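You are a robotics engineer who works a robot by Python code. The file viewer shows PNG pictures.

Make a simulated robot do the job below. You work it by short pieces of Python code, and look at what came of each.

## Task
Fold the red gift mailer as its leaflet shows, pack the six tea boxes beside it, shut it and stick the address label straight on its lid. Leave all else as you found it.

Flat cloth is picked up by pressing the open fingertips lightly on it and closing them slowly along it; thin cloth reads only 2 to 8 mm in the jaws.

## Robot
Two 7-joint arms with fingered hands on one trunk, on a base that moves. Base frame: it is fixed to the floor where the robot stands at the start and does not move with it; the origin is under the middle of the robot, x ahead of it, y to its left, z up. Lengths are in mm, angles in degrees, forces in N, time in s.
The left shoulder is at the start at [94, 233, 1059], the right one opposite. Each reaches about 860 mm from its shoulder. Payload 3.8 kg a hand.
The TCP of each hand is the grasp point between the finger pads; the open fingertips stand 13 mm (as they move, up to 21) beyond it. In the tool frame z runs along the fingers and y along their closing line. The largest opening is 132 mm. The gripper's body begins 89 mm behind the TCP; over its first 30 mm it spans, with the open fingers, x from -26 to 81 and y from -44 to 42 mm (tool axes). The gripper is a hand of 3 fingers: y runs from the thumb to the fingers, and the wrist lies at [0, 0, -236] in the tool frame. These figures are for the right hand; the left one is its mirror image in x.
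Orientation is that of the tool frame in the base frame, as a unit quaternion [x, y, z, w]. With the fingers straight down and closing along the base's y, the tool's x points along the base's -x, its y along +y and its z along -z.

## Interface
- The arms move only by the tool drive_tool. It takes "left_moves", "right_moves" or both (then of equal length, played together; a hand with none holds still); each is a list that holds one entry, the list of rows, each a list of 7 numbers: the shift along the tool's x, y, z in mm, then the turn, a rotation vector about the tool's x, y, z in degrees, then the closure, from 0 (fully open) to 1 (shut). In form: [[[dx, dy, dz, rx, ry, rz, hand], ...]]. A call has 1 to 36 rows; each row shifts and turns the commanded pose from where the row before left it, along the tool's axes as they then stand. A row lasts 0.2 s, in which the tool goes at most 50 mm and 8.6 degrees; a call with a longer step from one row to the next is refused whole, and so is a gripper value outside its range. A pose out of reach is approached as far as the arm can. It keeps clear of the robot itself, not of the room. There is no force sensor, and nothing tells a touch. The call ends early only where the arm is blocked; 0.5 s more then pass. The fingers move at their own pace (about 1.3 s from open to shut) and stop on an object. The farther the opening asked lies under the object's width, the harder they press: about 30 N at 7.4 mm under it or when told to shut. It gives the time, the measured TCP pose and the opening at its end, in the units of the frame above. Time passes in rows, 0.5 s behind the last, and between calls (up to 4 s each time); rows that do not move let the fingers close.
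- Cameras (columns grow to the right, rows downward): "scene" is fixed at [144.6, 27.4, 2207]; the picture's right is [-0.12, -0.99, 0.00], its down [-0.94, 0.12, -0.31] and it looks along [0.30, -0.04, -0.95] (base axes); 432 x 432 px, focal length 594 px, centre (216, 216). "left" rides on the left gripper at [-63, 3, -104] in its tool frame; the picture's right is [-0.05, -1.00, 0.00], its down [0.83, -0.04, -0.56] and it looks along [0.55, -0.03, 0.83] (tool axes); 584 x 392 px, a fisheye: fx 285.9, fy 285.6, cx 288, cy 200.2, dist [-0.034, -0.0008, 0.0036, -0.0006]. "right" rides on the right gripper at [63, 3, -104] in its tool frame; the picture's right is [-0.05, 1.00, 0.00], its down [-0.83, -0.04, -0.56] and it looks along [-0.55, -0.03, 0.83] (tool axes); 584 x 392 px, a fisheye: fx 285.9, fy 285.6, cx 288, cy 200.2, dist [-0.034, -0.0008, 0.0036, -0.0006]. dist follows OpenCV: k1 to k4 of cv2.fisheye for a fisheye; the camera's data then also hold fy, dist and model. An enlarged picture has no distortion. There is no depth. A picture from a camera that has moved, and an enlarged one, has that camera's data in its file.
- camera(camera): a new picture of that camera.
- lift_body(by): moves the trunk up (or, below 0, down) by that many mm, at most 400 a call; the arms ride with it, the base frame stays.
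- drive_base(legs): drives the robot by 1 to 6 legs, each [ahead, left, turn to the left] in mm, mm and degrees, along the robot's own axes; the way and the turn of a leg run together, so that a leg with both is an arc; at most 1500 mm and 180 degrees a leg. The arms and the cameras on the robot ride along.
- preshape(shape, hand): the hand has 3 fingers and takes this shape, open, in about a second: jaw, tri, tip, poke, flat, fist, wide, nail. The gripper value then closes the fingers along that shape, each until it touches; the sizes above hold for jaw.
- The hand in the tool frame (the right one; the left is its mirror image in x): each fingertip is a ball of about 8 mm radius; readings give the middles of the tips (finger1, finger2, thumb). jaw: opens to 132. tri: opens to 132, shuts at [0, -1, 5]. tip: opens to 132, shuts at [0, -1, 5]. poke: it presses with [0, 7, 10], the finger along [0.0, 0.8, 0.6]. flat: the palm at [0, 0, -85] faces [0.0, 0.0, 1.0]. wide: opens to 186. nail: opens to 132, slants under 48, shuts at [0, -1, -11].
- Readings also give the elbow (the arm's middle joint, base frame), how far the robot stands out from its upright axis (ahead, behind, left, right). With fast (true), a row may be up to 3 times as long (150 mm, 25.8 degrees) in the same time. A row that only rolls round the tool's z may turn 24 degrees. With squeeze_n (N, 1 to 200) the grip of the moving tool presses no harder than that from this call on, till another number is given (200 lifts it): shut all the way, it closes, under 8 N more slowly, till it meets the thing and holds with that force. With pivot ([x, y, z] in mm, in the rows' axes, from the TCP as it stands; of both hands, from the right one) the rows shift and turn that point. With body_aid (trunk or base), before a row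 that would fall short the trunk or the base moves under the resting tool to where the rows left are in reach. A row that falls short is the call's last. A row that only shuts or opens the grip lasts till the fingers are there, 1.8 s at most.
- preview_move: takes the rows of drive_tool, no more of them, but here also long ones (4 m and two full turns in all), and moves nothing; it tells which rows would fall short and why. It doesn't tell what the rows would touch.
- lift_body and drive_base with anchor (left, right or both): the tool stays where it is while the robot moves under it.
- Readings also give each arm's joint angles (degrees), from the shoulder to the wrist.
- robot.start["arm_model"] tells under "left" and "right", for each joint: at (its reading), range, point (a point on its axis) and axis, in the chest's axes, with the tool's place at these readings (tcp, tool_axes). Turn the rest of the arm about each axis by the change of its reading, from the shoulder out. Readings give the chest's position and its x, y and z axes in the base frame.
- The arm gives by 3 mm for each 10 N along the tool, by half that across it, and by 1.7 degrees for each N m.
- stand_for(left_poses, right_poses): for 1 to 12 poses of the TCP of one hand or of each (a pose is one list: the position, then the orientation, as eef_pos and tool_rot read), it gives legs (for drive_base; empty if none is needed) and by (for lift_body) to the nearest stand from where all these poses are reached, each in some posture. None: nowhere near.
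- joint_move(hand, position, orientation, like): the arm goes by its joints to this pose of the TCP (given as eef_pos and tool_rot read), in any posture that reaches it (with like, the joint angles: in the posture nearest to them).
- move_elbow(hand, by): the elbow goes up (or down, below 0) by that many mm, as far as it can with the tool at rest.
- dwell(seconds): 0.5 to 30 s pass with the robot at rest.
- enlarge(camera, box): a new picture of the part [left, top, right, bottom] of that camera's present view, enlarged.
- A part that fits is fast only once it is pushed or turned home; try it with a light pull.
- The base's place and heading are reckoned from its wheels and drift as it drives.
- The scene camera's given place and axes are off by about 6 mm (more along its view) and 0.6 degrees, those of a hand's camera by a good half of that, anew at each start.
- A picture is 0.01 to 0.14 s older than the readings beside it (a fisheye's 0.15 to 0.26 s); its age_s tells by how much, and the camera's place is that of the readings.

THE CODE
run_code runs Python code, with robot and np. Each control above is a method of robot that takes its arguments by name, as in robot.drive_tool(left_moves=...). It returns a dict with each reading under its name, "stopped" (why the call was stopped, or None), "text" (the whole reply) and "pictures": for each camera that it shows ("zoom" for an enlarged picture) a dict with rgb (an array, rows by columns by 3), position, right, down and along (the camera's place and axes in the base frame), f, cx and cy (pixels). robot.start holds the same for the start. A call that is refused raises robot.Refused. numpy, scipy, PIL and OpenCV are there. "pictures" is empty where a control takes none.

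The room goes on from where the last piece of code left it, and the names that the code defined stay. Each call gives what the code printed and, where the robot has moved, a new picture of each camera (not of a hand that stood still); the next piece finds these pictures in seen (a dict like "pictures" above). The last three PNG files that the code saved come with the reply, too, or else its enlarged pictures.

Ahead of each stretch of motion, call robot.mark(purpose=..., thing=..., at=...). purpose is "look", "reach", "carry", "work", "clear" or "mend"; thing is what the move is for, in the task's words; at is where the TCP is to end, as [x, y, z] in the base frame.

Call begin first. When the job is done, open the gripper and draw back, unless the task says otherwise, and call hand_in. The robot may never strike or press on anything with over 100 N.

Request:
begin()

```text
The code runs in /workdir/runs/start0.
clock: 0.0
left_eef_pos: [486.0, 244.6, 1062.4]
left_tool_rot: [-0.001, 1.0, 0.0, 0.0]
left_width: 131.8
left_shape: jaw
left_fingertips: [[-11.9, 74.9, 5.5], [11.6, 73.7, 5.1], [-0.5, -75.4, 4.1]]
left_joint angles: [127.2, 76.0, -59.7, 95.6, -69.0, 115.2, -34.6]
left_elbow: [312.0, 445.4, 1162.1]
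right_eef_pos: [330.8, -169.3, 1055.3]
right_tool_rot: [0.0, 1.0, 0.0, 0.001]
right_width: 132.2
right_shape: jaw
right_fingertips: [[12.5, 74.6, 5.3], [-11.3, 73.9, 5.2], [-0.9, -75.1, 3.2]]
right_joint angles: [121.6, 70.6, -38.3, 125.0, 128.9, -115.2, 5.4]
right_elbow: [330.2, -432.7, 1147.3]
trunk travel left (down, up): [-350.0, 132.0]
robot x, y, heading: [-1.3, 1.0, -0.1]
stands out: [574.0, 280.0, 519.0, 507.0]
chest position: [46.7, 0.1, 1048.8]
chest axes: [[0.874, 0.0, -0.4859], [0.0, 1.0, 0.0], [0.4859, 0.0, 0.874]]
at 0 s; pictures: scene, right, left
```

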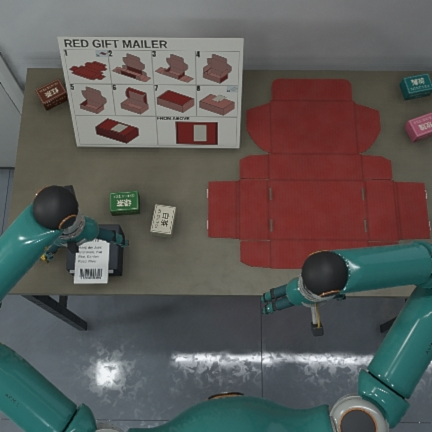

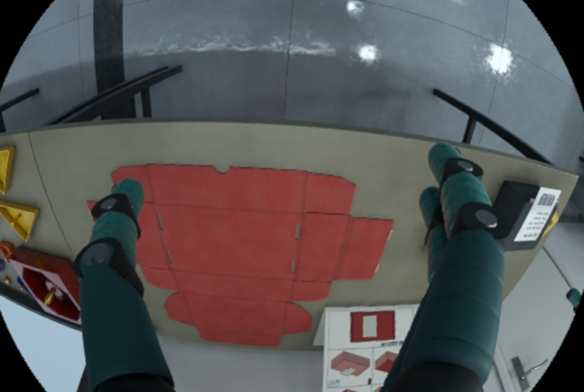

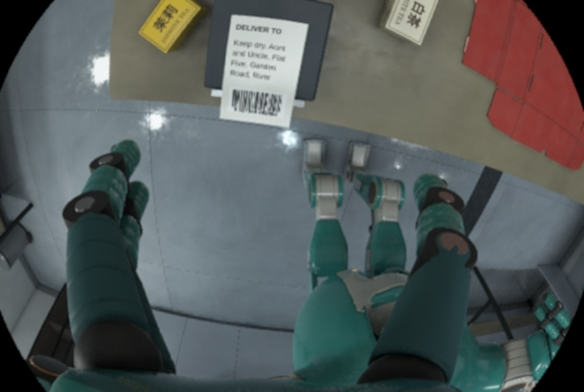

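```python
import numpy as np, json
from PIL import Image
print(robot.start.keys())
print(robot.start["arm_model"])
for k,v in robot.start["pictures"].items():
    print(k,{a:b for a,b in v.items() if a!='rgb'})
def zoom(cam,box,name):
    r=robot.enlarge(camera=cam,box=box)
    p=r["pictures"]["zoom"]
    Image.fromarray(p["rgb"]).save(name)
    print(p["rgb"].shape,{a:b for a,b in p.items() if a!='rgb'})
    return p
z1=zoom("scene",[55,30,155,130],"z1.png")
z2=zoom("scene",[150,30,250,130],"z2.png")
z3=zoom("scene",[55,25,255,160],"z3.png")
```

```text
dict_keys(['stopped', 'text', 'clock', 'left_eef_pos', 'left_tool_rot', 'left_width', 'left_shape', 'left_fingertips', 'left_joint angles', 'left_elbow', 'right_eef_pos', 'right_tool_rot', 'right_width', 'right_shape', 'right_fingertips', 'right_joint angles', 'right_elbow', 'trunk travel left (down, up)', 'robot x, y, heading', 'stands out', 'chest position', 'chest axes', 'pictures', 'arm_model'])
{'left': {'at': [127.15, 75.98, -59.68, 95.57, -68.98, 115.16, -34.56], 'range': [[-66.0, 170.0], [-23.0, 147.0], [-147.0, 147.0], [2.0, 144.0], [-164.0, 164.0], [-115.0, 115.0], [-172.0, 172.0]], 'point': [[20.0, 173.9, 0.0], [36.3, 233.2, 31.3], [76.2, 303.3, 84.6], [177.8, 446.8, 229.2], [213.8, 395.2, 306.6], [262.8, 244.5, 432.3], [289.5, 244.4, 384.3]], 'axis': [[0.0, -0.9553, -0.2955], [-0.604, -0.2355, 0.7614], [-0.4129, -0.7246, -0.5517], [0.8655, -0.1236, -0.4854], [-0.2421, 0.7451, -0.6215], [0.7198, 0.5674, 0.3998], [-0.4859, 0.0005, 0.874]], 'slides': [False, False, False, False, False, False, False], 'tcp': [377.6, 244.3, 225.8], 'tool_axes': [[-0.874, -0.0003, -0.4859], [0.0, 1.0, -0.0006], [0.4859, -0.0005, -0.874]]}, 'right': {'at': [121.63, 70.55, -38.31, 124.99, 128.89, -115.17, 5.43], 'range': [[-66.0, 170.0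], [-23.0, 147.0], [-147.0, 147.0], [2.0, 144.0], [-164.0, 164.0], [-115.0, 115.0], [-172.0, 172.0]], 'point': [[20.0, -173.9, 0.0], [37.4, -233.7, 29.7], [86.5, -298.9, 81.6], [201.5, -432.5, 225.6], [187.2, -352.4, 283.2], [130.3, -170.0, 350.0], [157.0, -170.0, 301.9]], 'axis': [[0.0, -0.9553, 0.2955], [0.5245, -0.2516, -0.8134], [0.5081, -0.6741, 0.5361], [-0.8612, -0.3889, 0.3272], [-0.2814, 0.901, 0.3301], [0.8701, 0.0945, 0.4837], [0.4859, 0.0001, -0.874]], 'slides': [False, False, False, False, False, False, False], 'tcp': [245.1, -170.0, 143.4], 'tool_axes': [[-0.874, 0.0001, -0.4859], [0.0, 1.0, 0.0001], [0.4859, 0.0001, -0.874]]}}
scene {'position': array([ 144.6,   27.4, 2207. ]), 'right': array([-0.1233, -0.9924,  0.    ]), 'down': array([-0.9447,  0.1173, -0.3063]), 'along': array([ 0.3039, -0.0378, -0.9519]), 'f': 593.5, 'cx': 216.0, 'cy': 216.0, 'age_s': 0.072}
right {'position': array([ 268.6, -166.6, 1159.4]), 'right': array([0.0517, 0.9986, 0.0013]), 'down': array([ 0.8308, -0.0438,  0.5549]), 'along': array([ 0.5543, -0.0276, -0.8319]), 'f': 285.9, 'cx': 288.0, 'cy': 200.2, 'fy': 285.6, 'dist': array([-0.034 , -0.0008,  0.0036, -0.0006]), 'model': 'fisheye', 'age_s': 0.213}
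left {'position': array([ 550. ,  246.8, 1167.5]), 'right': array([ 5.210e-02, -9.986e-01, -5.000e-04]), 'down': array([-0.8307, -0.0437,  0.555 ]), 'along': array([-0.5543, -0.0285, -0.8318]), 'f': 285.9, 'cx': 288.0, 'cy': 200.2, 'fy': 285.6, 'dist': array([-0.034 , -0.0008,  0.0036, -0.0006]), 'model': 'fisheye', 'age_s': 0.169}
(432, 432, 3) {'position': array([ 144.6,   27.4, 2207. ]), 'right': array([-0.1233, -0.9924,  0.    ]), 'down': array([-0.9447,  0.1173, -0.3063]), 'along': array([ 0.3039, -0.0378, -0.9519]), 'f': 2563.7, 'cx': 695.5, 'cy': 803.5, 'age_s': 0.072}
(432, 432, 3) {'position': array([ 144.6,   27.4, 2207. ]), 'right': array([-0.1233, -0.9924,  0.    ]), 'down': array([-0.9447,  0.1173, -0.3063]), 'along': array([ 0.3039, -0.0378, -0.9519]), 'f': 2563.7, 'cx': 285.1, 'cy': 803.5, 'age_s': 0.072}
(432, 432, 3) {'position': array([ 144.6,   27.4, 2207. ]), 'right': array([-0.1233, -0.9924,  0.    ]), 'down': array([-0.9447,  0.1173, -0.3063]), 'along': array([ 0.3039, -0.0378, -0.9519]), 'f': 1281.9, 'cx': 347.8, 'cy': 466.6, 'age_s': 0.072}
at 0 s; pictures: z1.png, z2.png, z3.png
```

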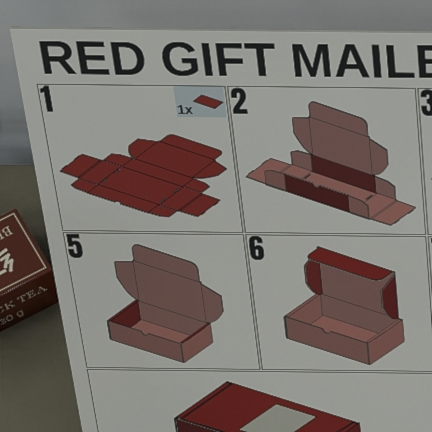

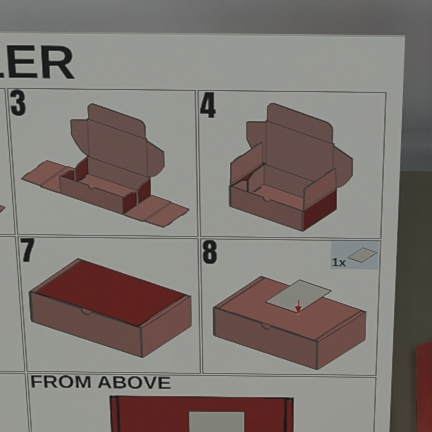

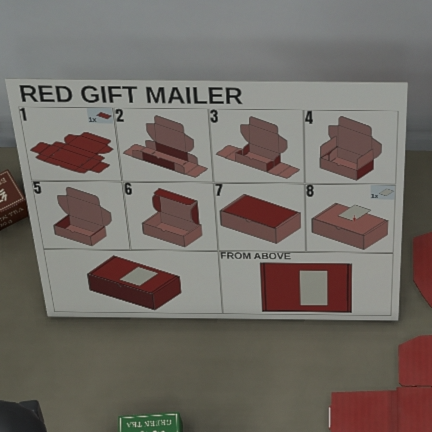

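```python
def zz(cam,box):
    r=robot.enlarge(camera=cam,box=box)
    return r["pictures"]["zoom"]
def big(p,name,s=2):
    im=Image.fromarray(p["rgb"]); im=im.resize((im.width*s,im.height*s),Image.LANCZOS); im.save(name)
cells=[[60,46,110,96],[106,46,156,96],[150,46,200,96],[194,46,244,96],[66,76,116,126],[108,76,158,126],[150,76,200,126],[194,76,244,126]]
ims=[zz("scene",c)["rgb"] for c in cells]
def mont(ims,n,name):
    rows=[np.hstack(ims[i:i+n]) for i in range(0,len(ims),n)]
    Image.fromarray(np.vstack(rows)).save(name)
mont(ims[:4],2,"a.png"); mont(ims[4:],2,"b.png")
mont([zz("scene",[85,100,150,165])["rgb"],zz("scene",[160,100,230,170])["rgb"]],2,"c.png")
```

```text
at 0 s; pictures: a.png, b.png, c.png
```

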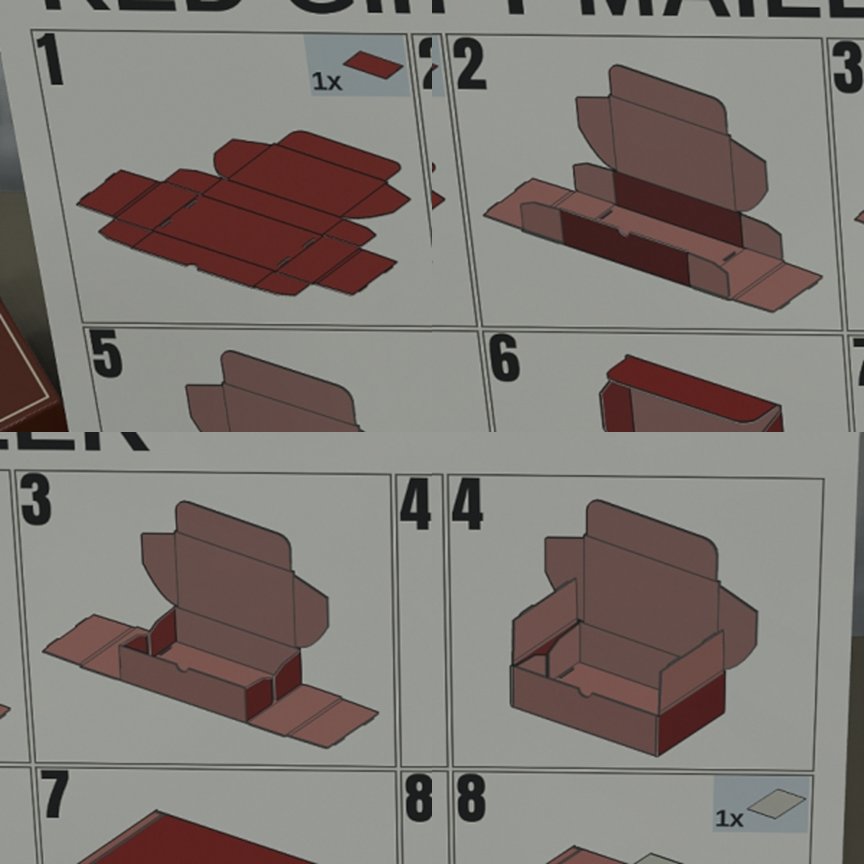

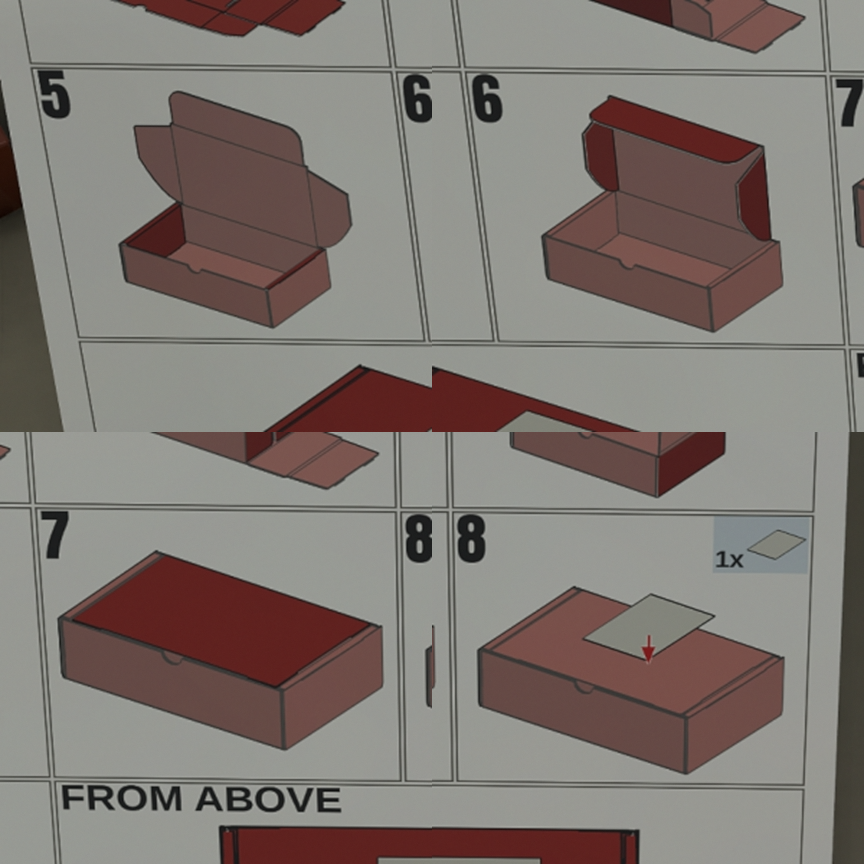

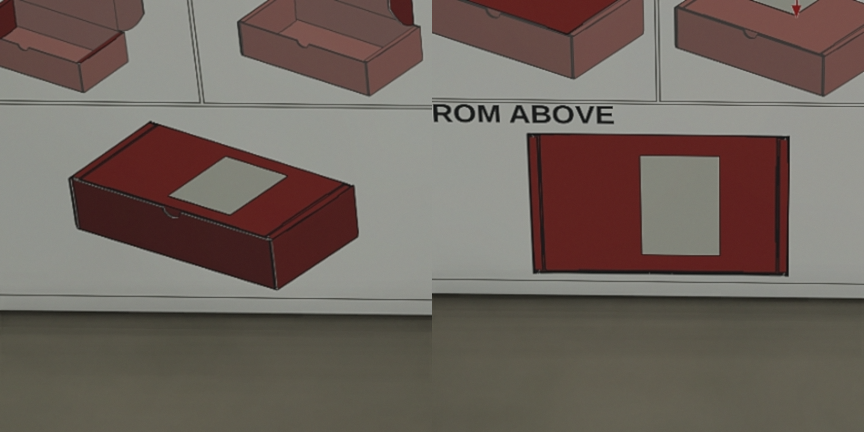

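```python
p=zz("scene",[200,60,432,292]); big(p,"a.png")
ims=[zz("scene",b)["rgb"] for b in ([200,140,300,240],[340,140,432,232],[230,190,330,290],[240,65,390,215])]
mont(ims,2,"b.png")
ims=[zz("scene",b)["rgb"] for b in ([30,200,130,300],[100,170,190,260],[20,65,90,135],[362,65,432,145])]
print([i.shape for i in ims])
ims=[np.array(Image.fromarray(i).resize((432,432))) for i in ims]
mont(ims,2,"c.png")
```

```text
[(432, 432, 3), (432, 432, 3), (432, 432, 3), (432, 432, 3)]
at 0 s; pictures: a.png, b.png, c.png
```

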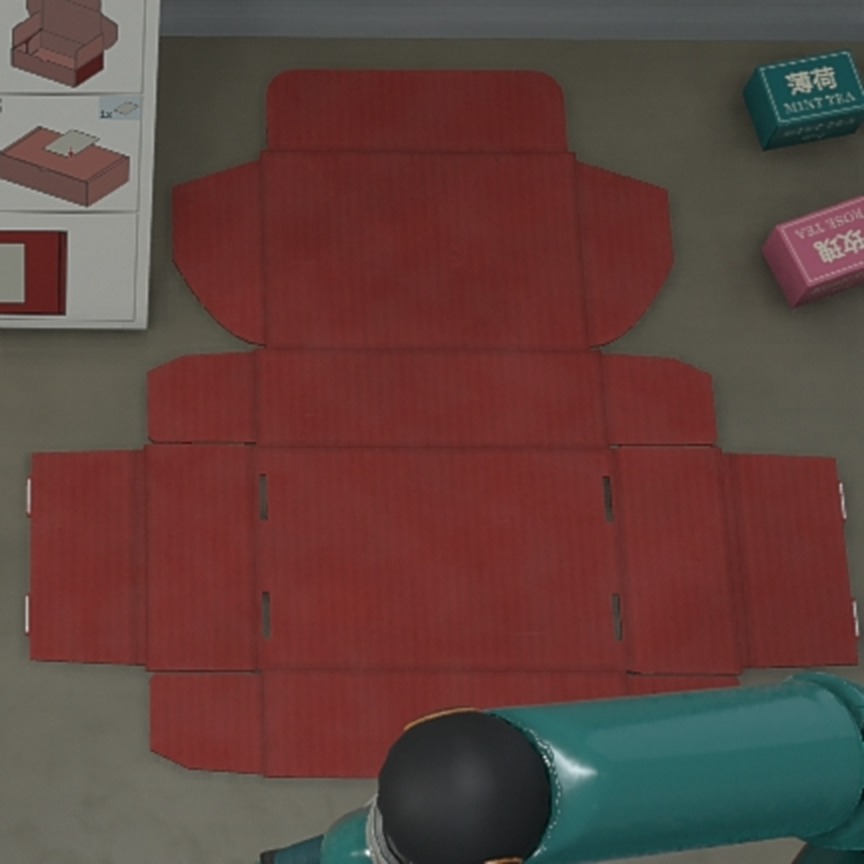

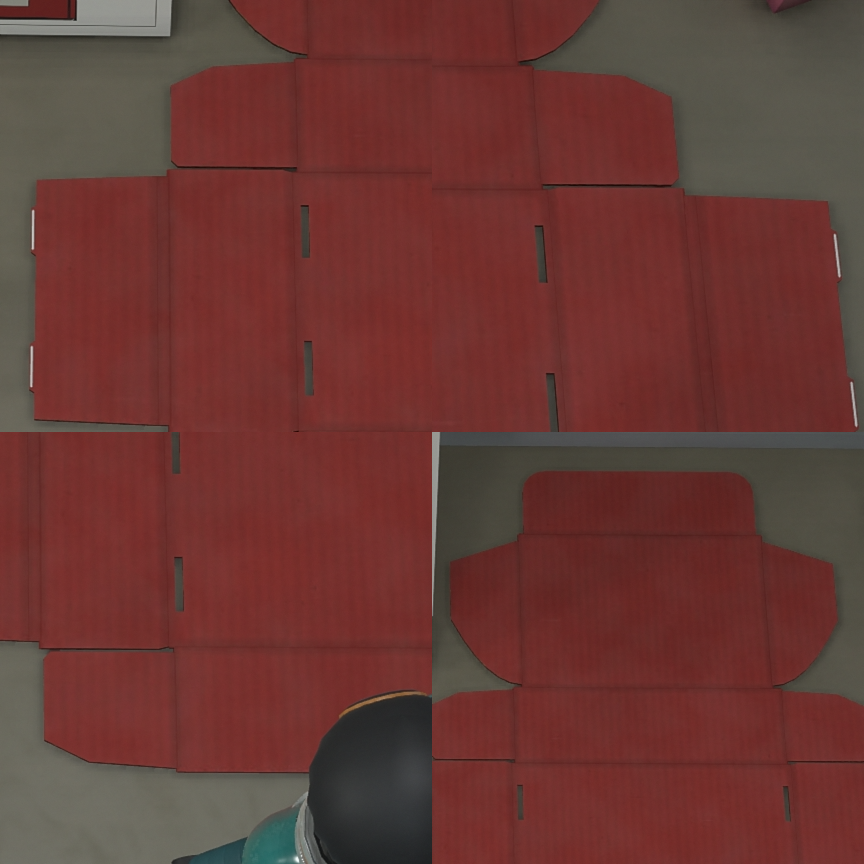

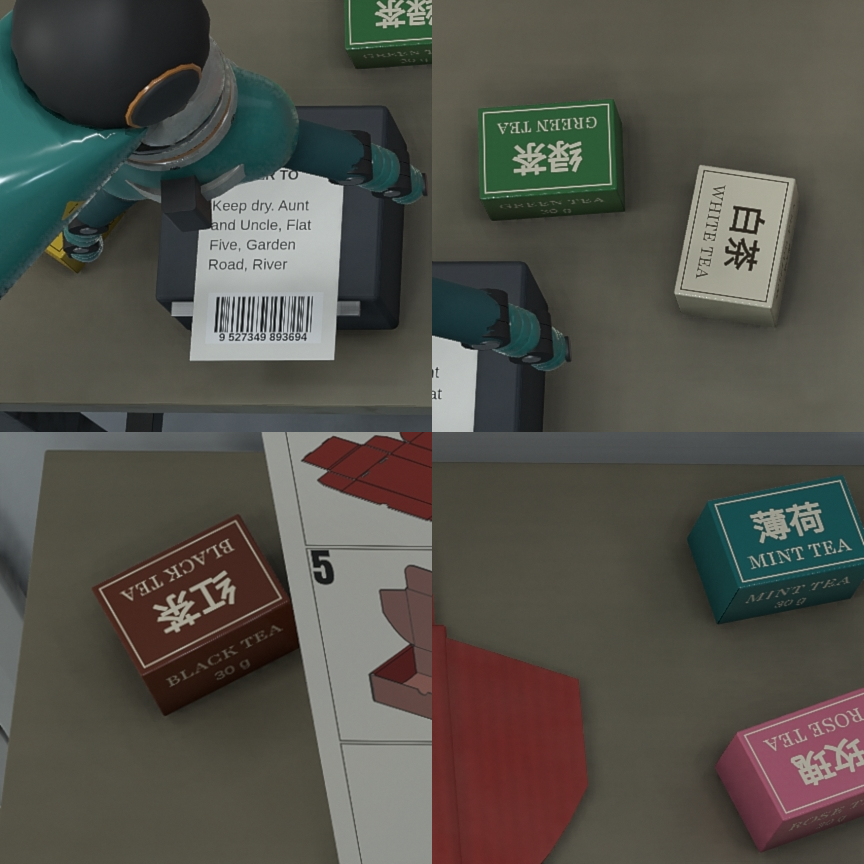

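```python
import cv2
from scipy.spatial.transform import Rotation as Rot
def ray(p,u,v):
    if p.get('model')=='fisheye':
        K=np.array([[p['f'],0,p['cx']],[0,p['fy'],p['cy']],[0,0,1.]])
        xd=(u-p['cx'])/p['f']; yd=(v-p['cy'])/p['fy']; rd=np.hypot(xd,yd)
        k=p['dist']; th=rd
        for _ in range(20):
            f=th*(1+k[0]*th**2+k[1]*th**4+k[2]*th**6+k[3]*th**8)-rd
            df=1+3*k[0]*th**2+5*k[1]*th**4+7*k[2]*th**6+9*k[3]*th**8
            th-=f/df
        d=np.array([xd/rd*np.sin(th),yd/rd*np.sin(th),np.cos(th)]) if rd>1e-9 else np.array([0,0,1.])
    else:
        d=np.array([(u-p['cx'])/p['f'],(v-p['cy'])/p['f'],1.])
    w=d[0]*np.array(p['right'])+d[1]*np.array(p['down'])+d[2]*np.array(p['along'])
    return np.array(p['position'],float),w/np.linalg.norm(w)
def onz(p,u,v,z):
    o,d=ray(p,u,v); return o+d*(z-o[2])/d[2]
def proj(p,X):
    X=np.array(X,float)-p['position']; x,y,z=X@p['right'],X@p['down'],X@p['along']
    if p.get('model')=='fisheye':
        r=np.hypot(x,y); th=np.arctan2(r,z); k=p['dist']
        td=th*(1+k[0]*th**2+k[1]*th**4+k[2]*th**6+k[3]*th**8)
        return np.array([p['cx']+p['f']*td*x/max(r,1e-9),p['cy']+p['fy']*td*y/max(r,1e-9)])
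    return np.array([p['cx']+p['f']*x/z,p['cy']+p['f']*y/z])
def tri(obs):
    A=np.zeros((3,3));b=np.zeros(3)
    rs=[ray(*o) for o in obs]
    for o,d in rs:
        M=np.eye(3)-np.outer(d,d);A+=M;b+=M@o
    X=np.linalg.solve(A,b)
    return X,[float(np.linalg.norm(np.cross(X-o,d))) for o,d in rs]
S0=robot.start["pictures"]
zr=zz("right",[90,130,410,370]); big(zr,"a.png"); print(zr['rgb'].shape)
zl=zz("left",[120,0,440,200]); big(zl,"b.png"); print(zl['rgb'].shape)
zr2=zz("right",[0,100,160,340]); big(zr2,"c.png")
```

```text
(584, 584, 3)
(584, 584, 3)
at 0 s; pictures: a.png, b.png, c.png
```

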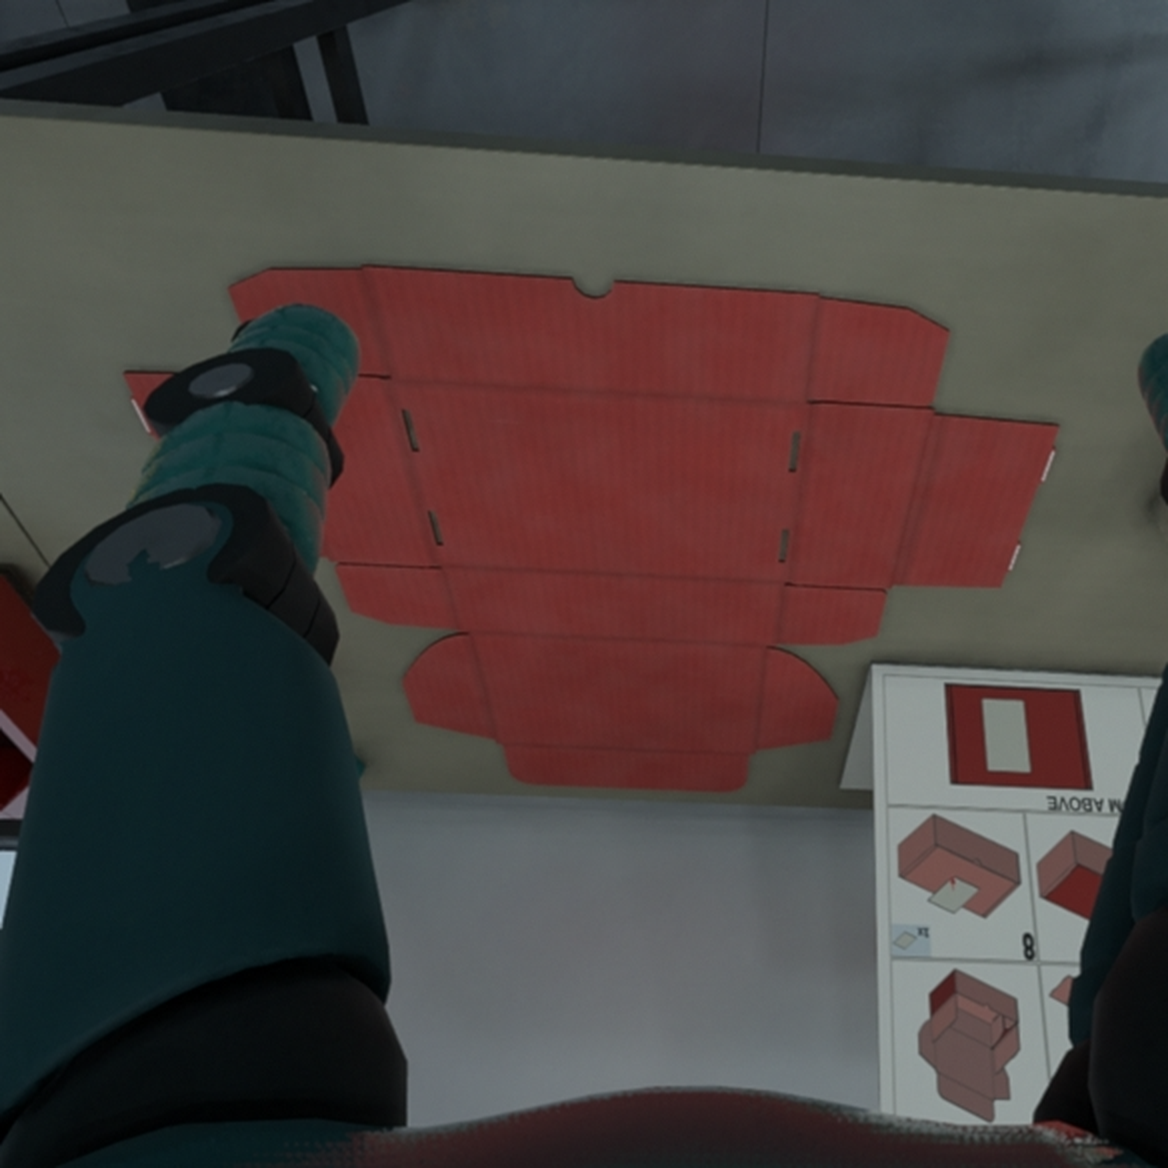

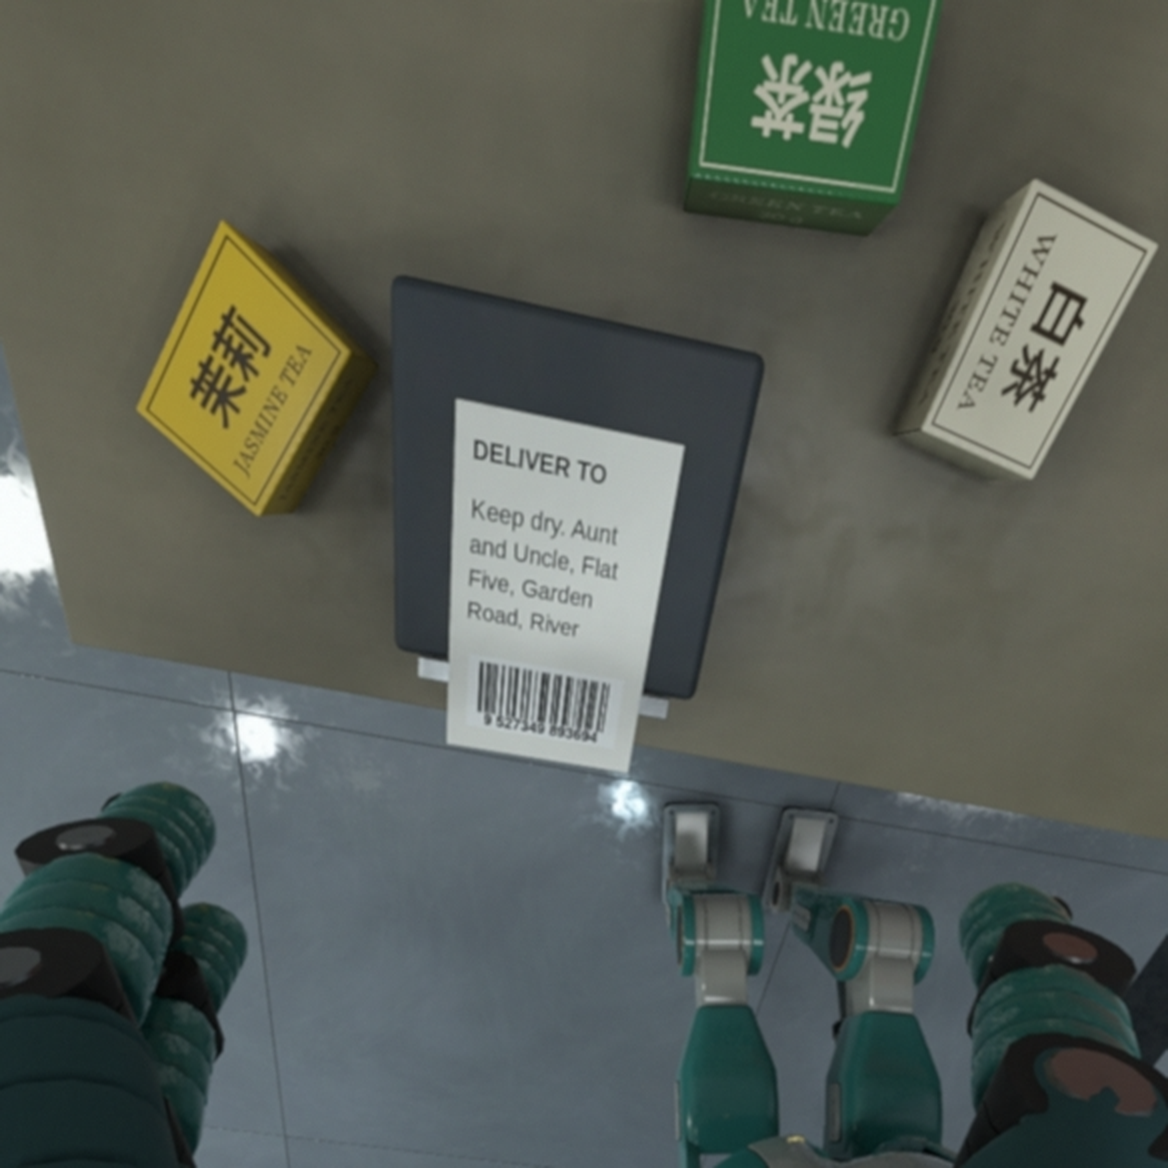

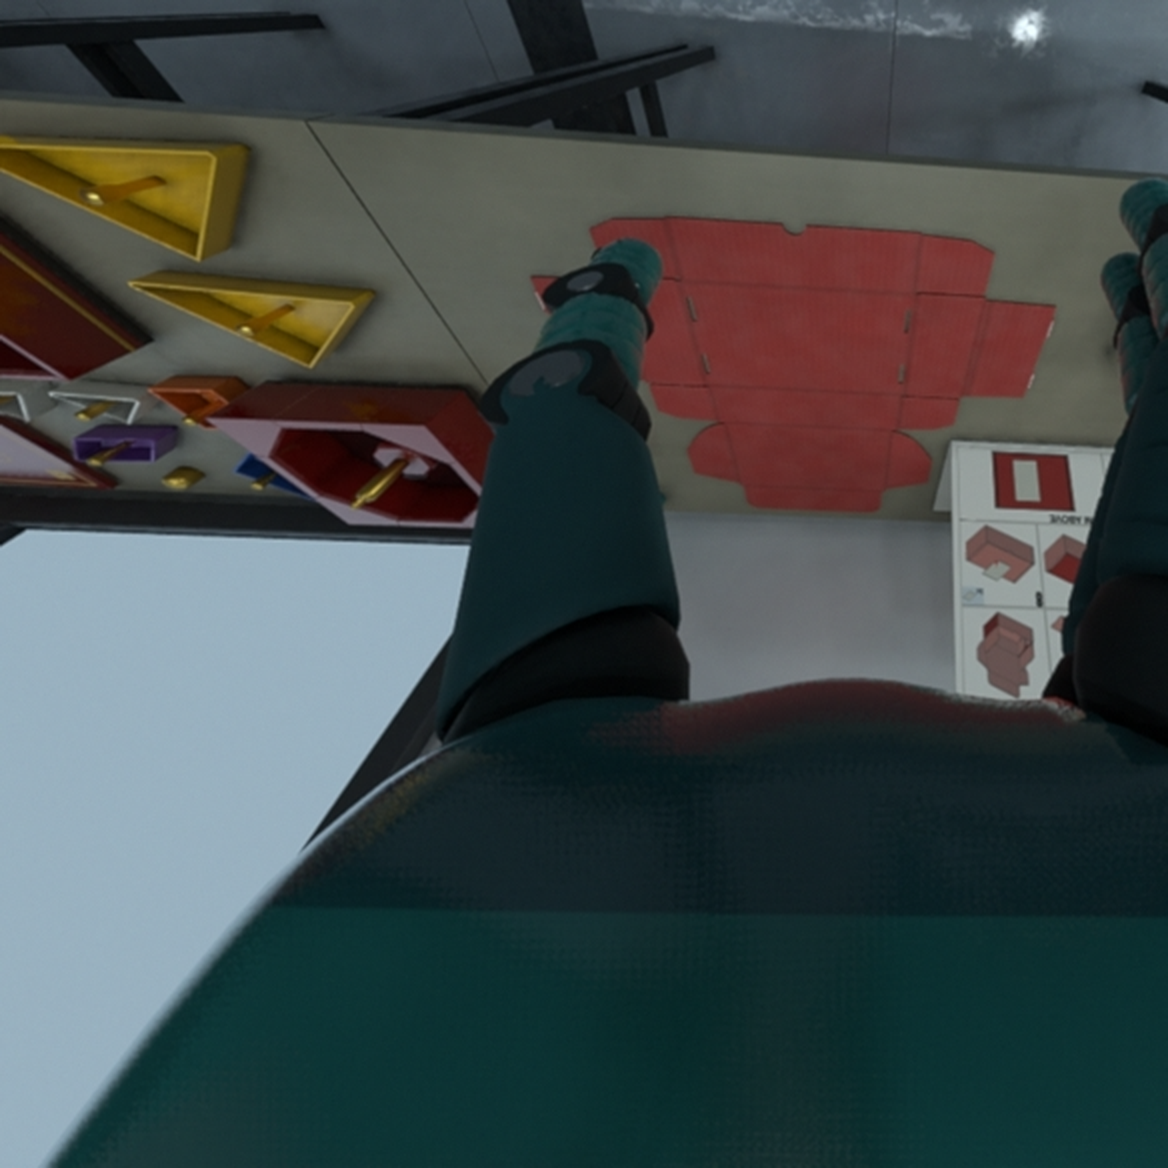

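```python
zs=zz("scene",[200,60,432,292])
def h(p,u,v,s=2): return (p,(u+0.5)/s-0.5,(v+0.5)/s-0.5)
pairs={
 'slotLfront':((265.5,614),(795,451)),
 'slotLback':((263,496),(783.5,546)),
 'slotRfront':((617,616),(410.5,430)),
 'slotRback':((608,498),(435,528)),
 'sideL_front':((31,659),(1058,425)),
 'sideL_back':((33,453),(1003,587)),
 'frontL':((265,776),(820,294)),
 'earFL':((151,750),(949,329)),
 'lidflapL':((173,187),(836,738)),
 'lidflapR':((667,190),(416,721)),
}
for k,(a,b) in pairs.items():
    X,e=tri([h(zs,*a),h(zr,*b)]); print(k,X.round(1),np.round(e,1))
zs2=zz("scene",[30,200,130,300]); zs3=zz("scene",[100,170,190,260])
pairs={'lab_fl':((zs2,190,360),(447,743)),'lab_fr':((zs2,334.5,359.5),(629,772)),
'green_fl':((zs3,481-432,199),(691,172)),'green_fr':((zs3,615-432,191),(901,204)),
'white_bl':((zs3,700-432,166),(1036,180)),'white_br':((zs3,795-432,178),(1159,245)),'white_fr':((zs3,772-432,307),(1031,478)),'white_fl':((zs3,674-432,293),(914,428)),
'green_fr_bot':((zs3,624-432,210),(868,235)),'green_fl_bot':((zs3,491-432,220),(685,209))}
for k,(a,b) in pairs.items():
    X,e=tri([a,h(zl,*b)]); print(k,X.round(1),np.round(e,1))
```

```text
slotLfront [ 548.4 -161.9  824.6] [3.9 3.9]
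slotLback [ 630.  -172.4  822.8] [3.4 3.4]
slotRfront [ 516.6 -382.5  831.5] [1.6 1.6]
slotRback [ 598.6 -394.8  826.8] [1. 1.]
sideL_front [542.7  -6.4 814. ] [5.5 5.5]
sideL_back [682.2 -23.8 818.1] [3.4 3.4]
frontL [ 442.  -145.4  828.5] [5.1 5.1]
earFL [472.  -76.3 816.2] [5.7 5.7]
lidflapL [ 866.4 -141.9  817.9] [0.2 0.2]
lidflapR [ 822.  -483.   818.3] [1.9 1.9]
lab_fl [453.1 318.4 861.5] [0.5 0.5]
lab_fr [444.1 240.6 861.6] [1. 1.]
green_fl [639.6 230.  805.7] [3.6 3.6]
green_fr [629.5 159.1 826. ] [4.5 4.5]
white_bl [637.6 115.2 825.7] [4.3 4.3]
white_br [624.5  67.4 826.8] [4. 4.]
white_fr [557.8  85.4 822.7] [3.4 3.4]
white_fl [572.4 134.6 816.4] [2.7 2.7]
green_fr_bot [631.3 159.1 786.3] [3.6 3.6]
green_fl_bot [637.8 229.9 774.7] [3.4 3.4]
at 0 s; pictures: 027_zoom.png, 028_zoom.png, 029_zoom.png
```

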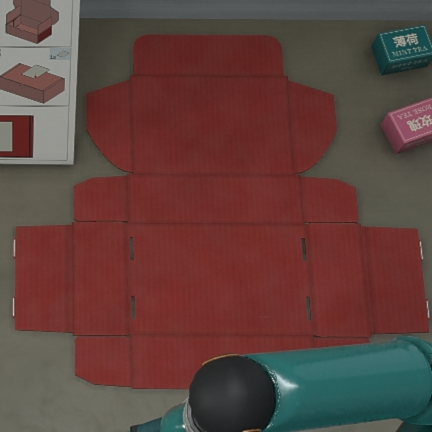

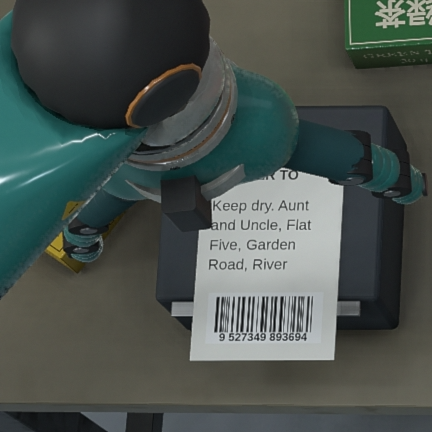

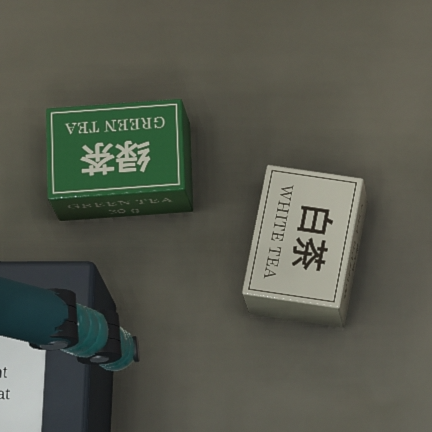

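```python
a=zz("right",[300,140,410,250]); b=zz("right",[110,140,220,250]); c=zz("right",[200,140,310,250]); d=zz("right",[250,230,360,340])
mont([a['rgb'],b['rgb'],c['rgb'],d['rgb']],2,"a.png")
e=zz("right",[470,150,584,270]); big(e,"b.png")
f=zz("left",[440,0,584,180]); big(f,"c.png")
```

```text
at 0 s; pictures: a.png, b.png, c.png
```

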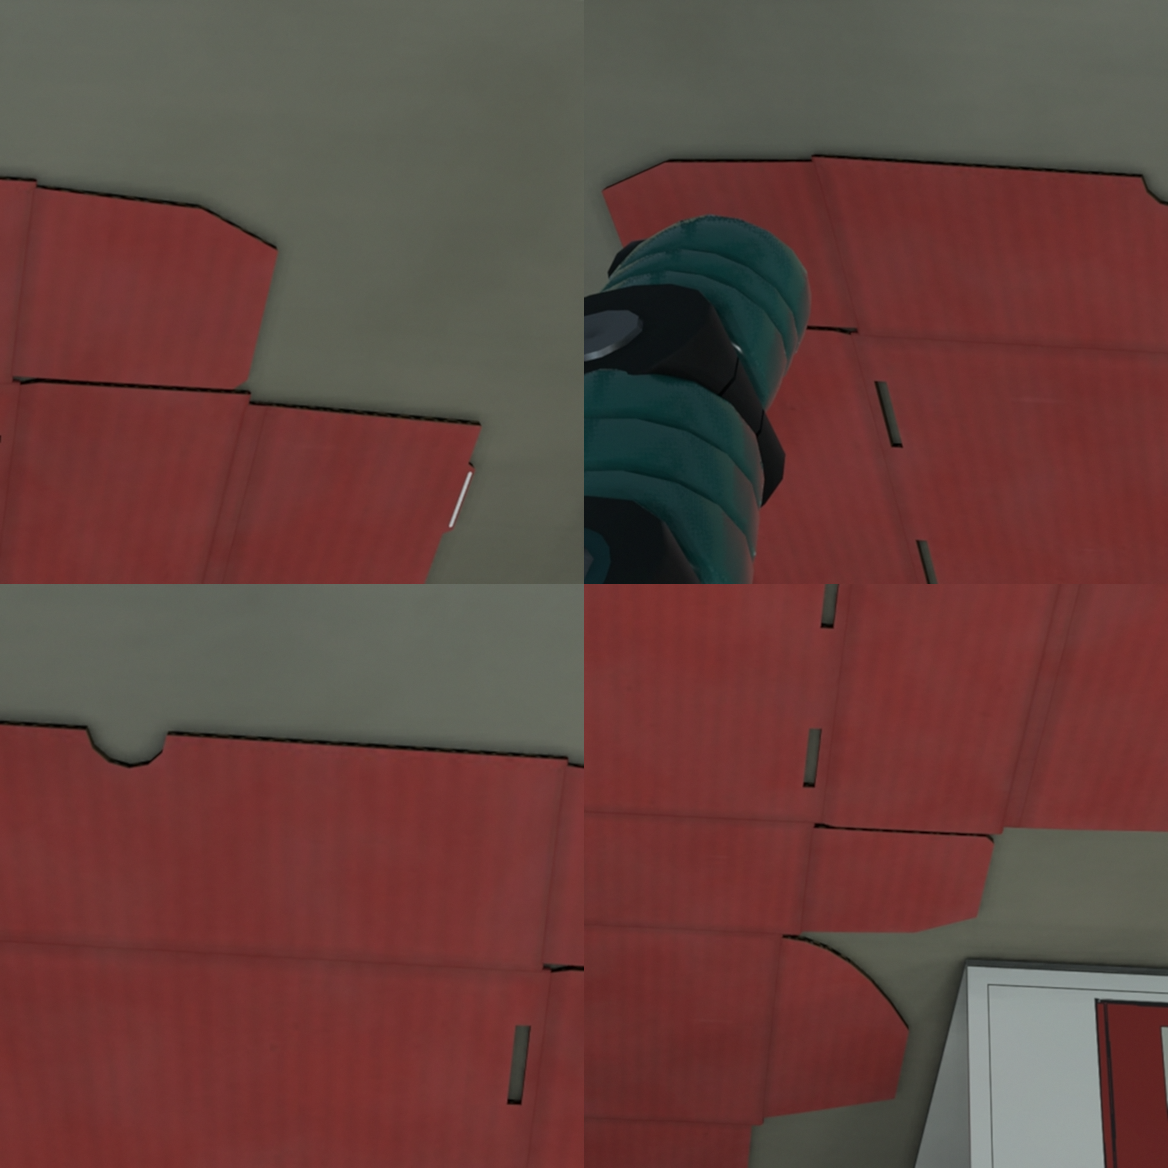

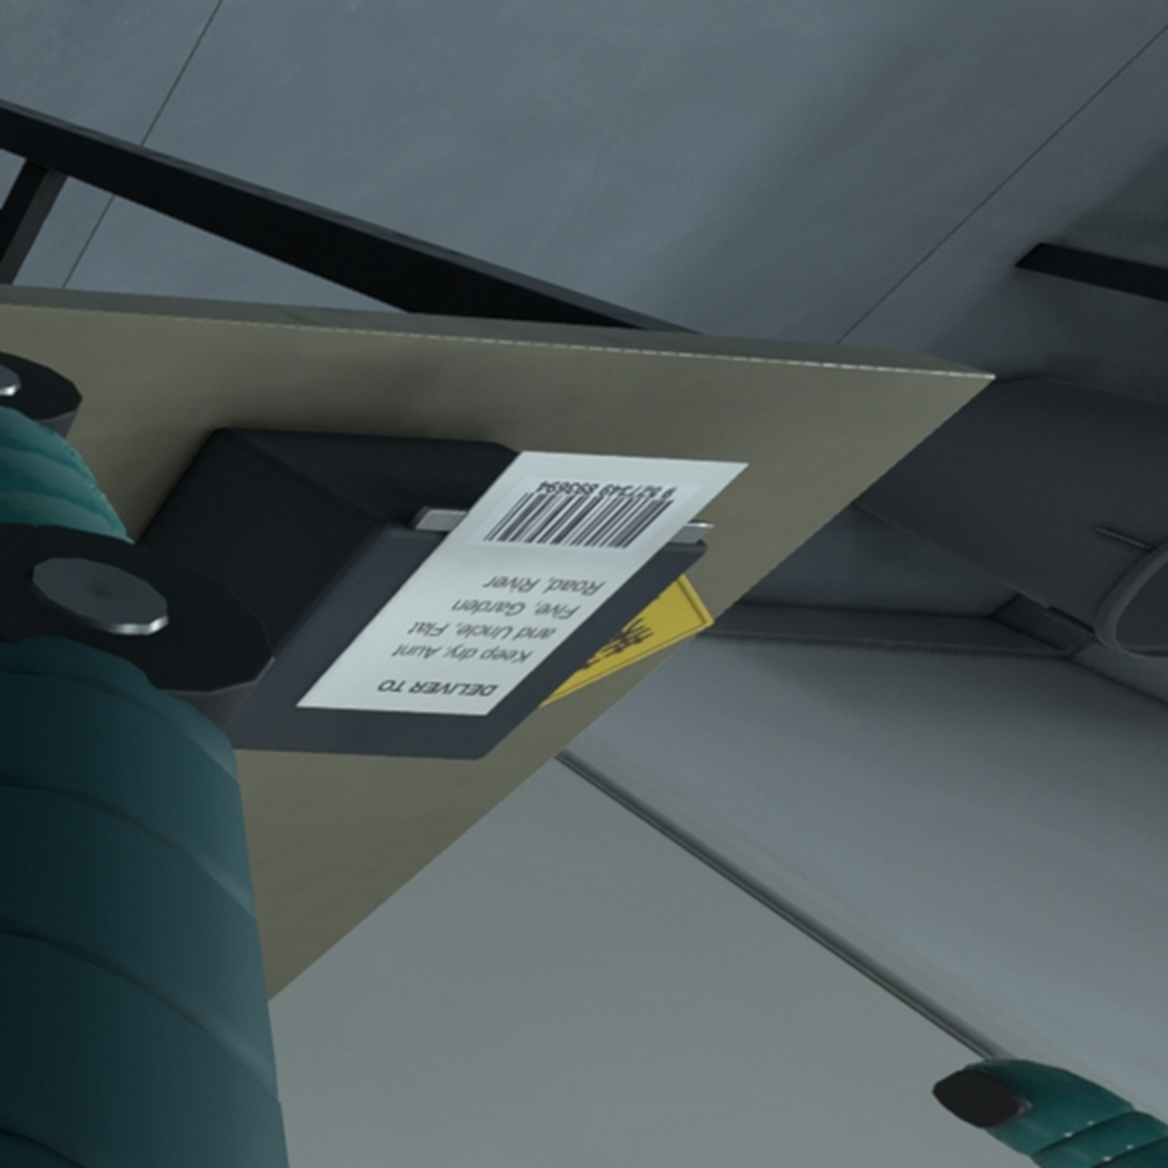

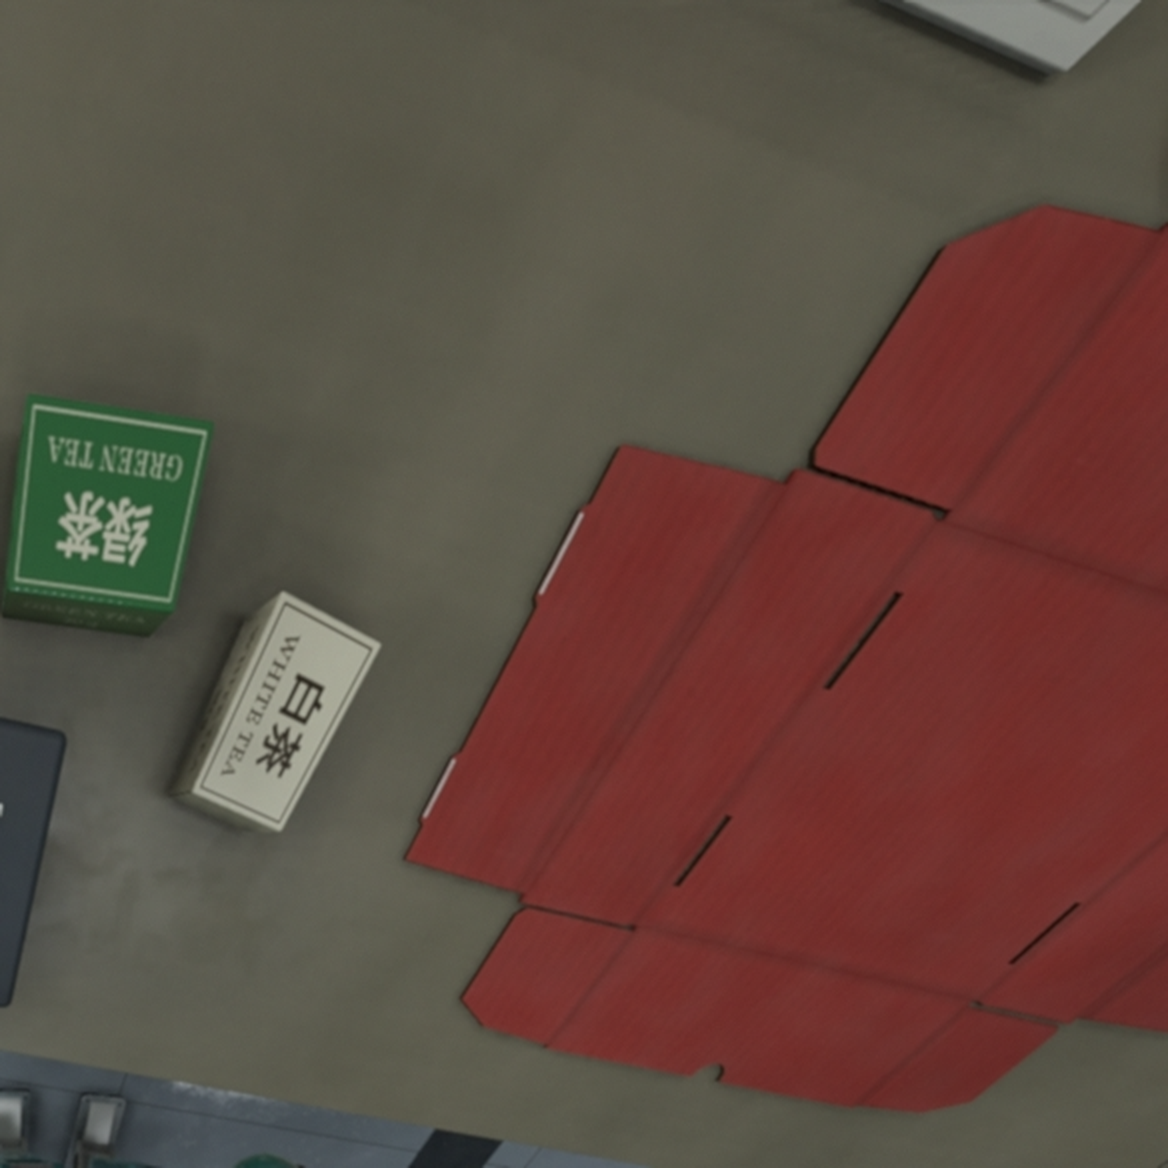

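```python
from scipy.optimize import least_squares
ze,zf=e,f
CAL={'scene':np.zeros(6),'left':np.zeros(6),'right':np.zeros(6)}
def cor(p,cam,c=None):
    c=CAL[cam] if c is None else c
    # correction expressed in the mount frame of the un-zoomed camera
    M=p['M']
    R=M@Rot.from_rotvec(np.radians(c[3:])).as_matrix()@M.T
    q=dict(p); q['position']=np.array(p['position'])+M@c[:3]
    for k in('right','down','along'): q[k]=R@np.array(p[k])
    return q
def setM(p,base):
    M=np.array([base['right'],base['down'],base['along']]).T
    U,_,V=np.linalg.svd(M); p['M']=U@V; return p
for p in (zs,zs2,zs3): setM(p,S0['scene']); p['cam']='scene'
for p in (zr,ze): setM(p,S0['right']); p['cam']='right'
for p in (zl,zf): setM(p,S0['left']); p['cam']='left'
OBS={
 'slotLfront':[h(zs,265.5,614),h(zr,795,451),h(zf,703,850)],
 'slotLback':[h(zs,263,496),h(zr,783.5,546),h(zf,864,641)],
 'slotRfront':[h(zs,617,616),h(zr,410.5,430),h(zf,1044,934)],
 'slotRback':[h(zs,608,498),h(zr,435,528)],
 'sideL_front':[h(zs,31,659),h(zr,1058,426),h(zf,406,858)],
 'sideL_back':[h(zs,33,453),h(zr,1003,587),h(zf,621,446)],
 'frontL':[h(zs,265,776),h(zr,820,295),h(zf,546,1046)],
 'earFL':[h(zs,151,750),h(zr,949,329),h(zf,463,998)],
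 'lidflapL':[h(zs,173,187),h(zr,836,738)],
 'lidflapR':[h(zs,667,190),h(zr,416,721)],
 'sideR_front':[h(zs,858,663),h(zr,125,373)],
 '~lab_fl':[(zs2,190,360),h(zl,447,743),h(ze,748,463)],
 '~lab_fr':[(zs2,334.5,359.5),h(zl,629,772),h(ze,524,452)],
 '~lab_bl':[h(zl,457,399),h(ze,488,715)],
 '~lab_br':[h(zl,684,445),h(ze,297,707)],
 '~tab_fl':[h(zl,74,643),h(ze,995,377)],
 '~green_fr':[(zs3,615-432,191),h(zl,901,204)],
 '~white_bl':[(zs3,700-432,166),h(zl,1036,180)],'~white_br':[(zs3,795-432,178),h(zl,1159,245)],'~white_fr':[(zs3,772-432,307),h(zl,1031,478)],
}
def bundle(OBS,z0=810):
    names=list(OBS)
    X0=[tri(OBS[n])[0] for n in names]
    x0=np.concatenate([np.zeros(18),[z0],np.ravel(X0)])
    def res(x):
        c={'scene':x[:6],'left':x[6:12],'right':x[12:18]}; zt=x[18]; P=x[19:].reshape(-1,3); r=[]
        for n,X in zip(names,P):
            for p,u,v in OBS[n]:
                o,d=ray(cor(p,p['cam'],c[p['cam']]),u,v)
                w=X-o; r+=list(np.cross(w,d)/np.linalg.norm(w)/(0.0006 if p['cam']=='scene' else 0.0015))
            if n[0]!='~': r.append((X[2]-zt)/0.5)
        r+=list(x[:6]/[4,4,8,.4,.4,.4])+list(x[6:12]/[2,2,3,.25,.25,.25])+list(x[12:18]/[2,2,3,.25,.25,.25])
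        return np.array(r)
    s=least_squares(res,x0)
    cov=np.linalg.inv(s.jac.T@s.jac)
    print('cost',s.cost,'zt',s.x[18],np.sqrt(cov[18,18])); print(s.x[:18].reshape(3,6).round(2))
    for n,X in zip(names,s.x[19:].reshape(-1,3)): print(n,X.round(1))
    return s.x
x=bundle(OBS)
```

```text
cost 16.388098074004603 zt 801.1466599858765 2.8208386913112915
[[ 0.98 -4.35 -6.02  0.29 -0.02 -0.39]
 [ 1.67  0.51 -2.85  0.    0.09 -0.08]
 [ 1.94 -2.25  2.12 -0.   -0.18 -0.06]]
slotLfront [ 566.9 -164.8  801.1]
slotLback [ 650.3 -175.4  801.2]
slotRfront [ 538.  -398.4  801.2]
slotRback [ 621.6 -408.8  801.2]
sideL_front [554.6  -4.7 801.1]
sideL_back [699.7 -21.5 801.3]
frontL [ 457.7 -147.8  801.1]
earFL [483.5 -76.4 801. ]
lidflapL [ 890.6 -143.   801.2]
lidflapR [ 847.5 -495.3  801.1]
sideR_front [ 487.8 -550.7  801.2]
~lab_fl [458.3 314.  876.7]
~lab_fr [450.  238.  876.8]
~lab_bl [571.5 301.1 877.5]
~lab_br [563.6 225.8 876.7]
~tab_fl [473.4 507.1 802.2]
~green_fr [632.8 158.5 837.8]
~white_bl [641.8 114.6 834.5]
~white_br [629.1  67.  834.6]
~white_fr [562.3  85.3 833.1]
at 0 s; pictures: none, as the robot has not moved
```

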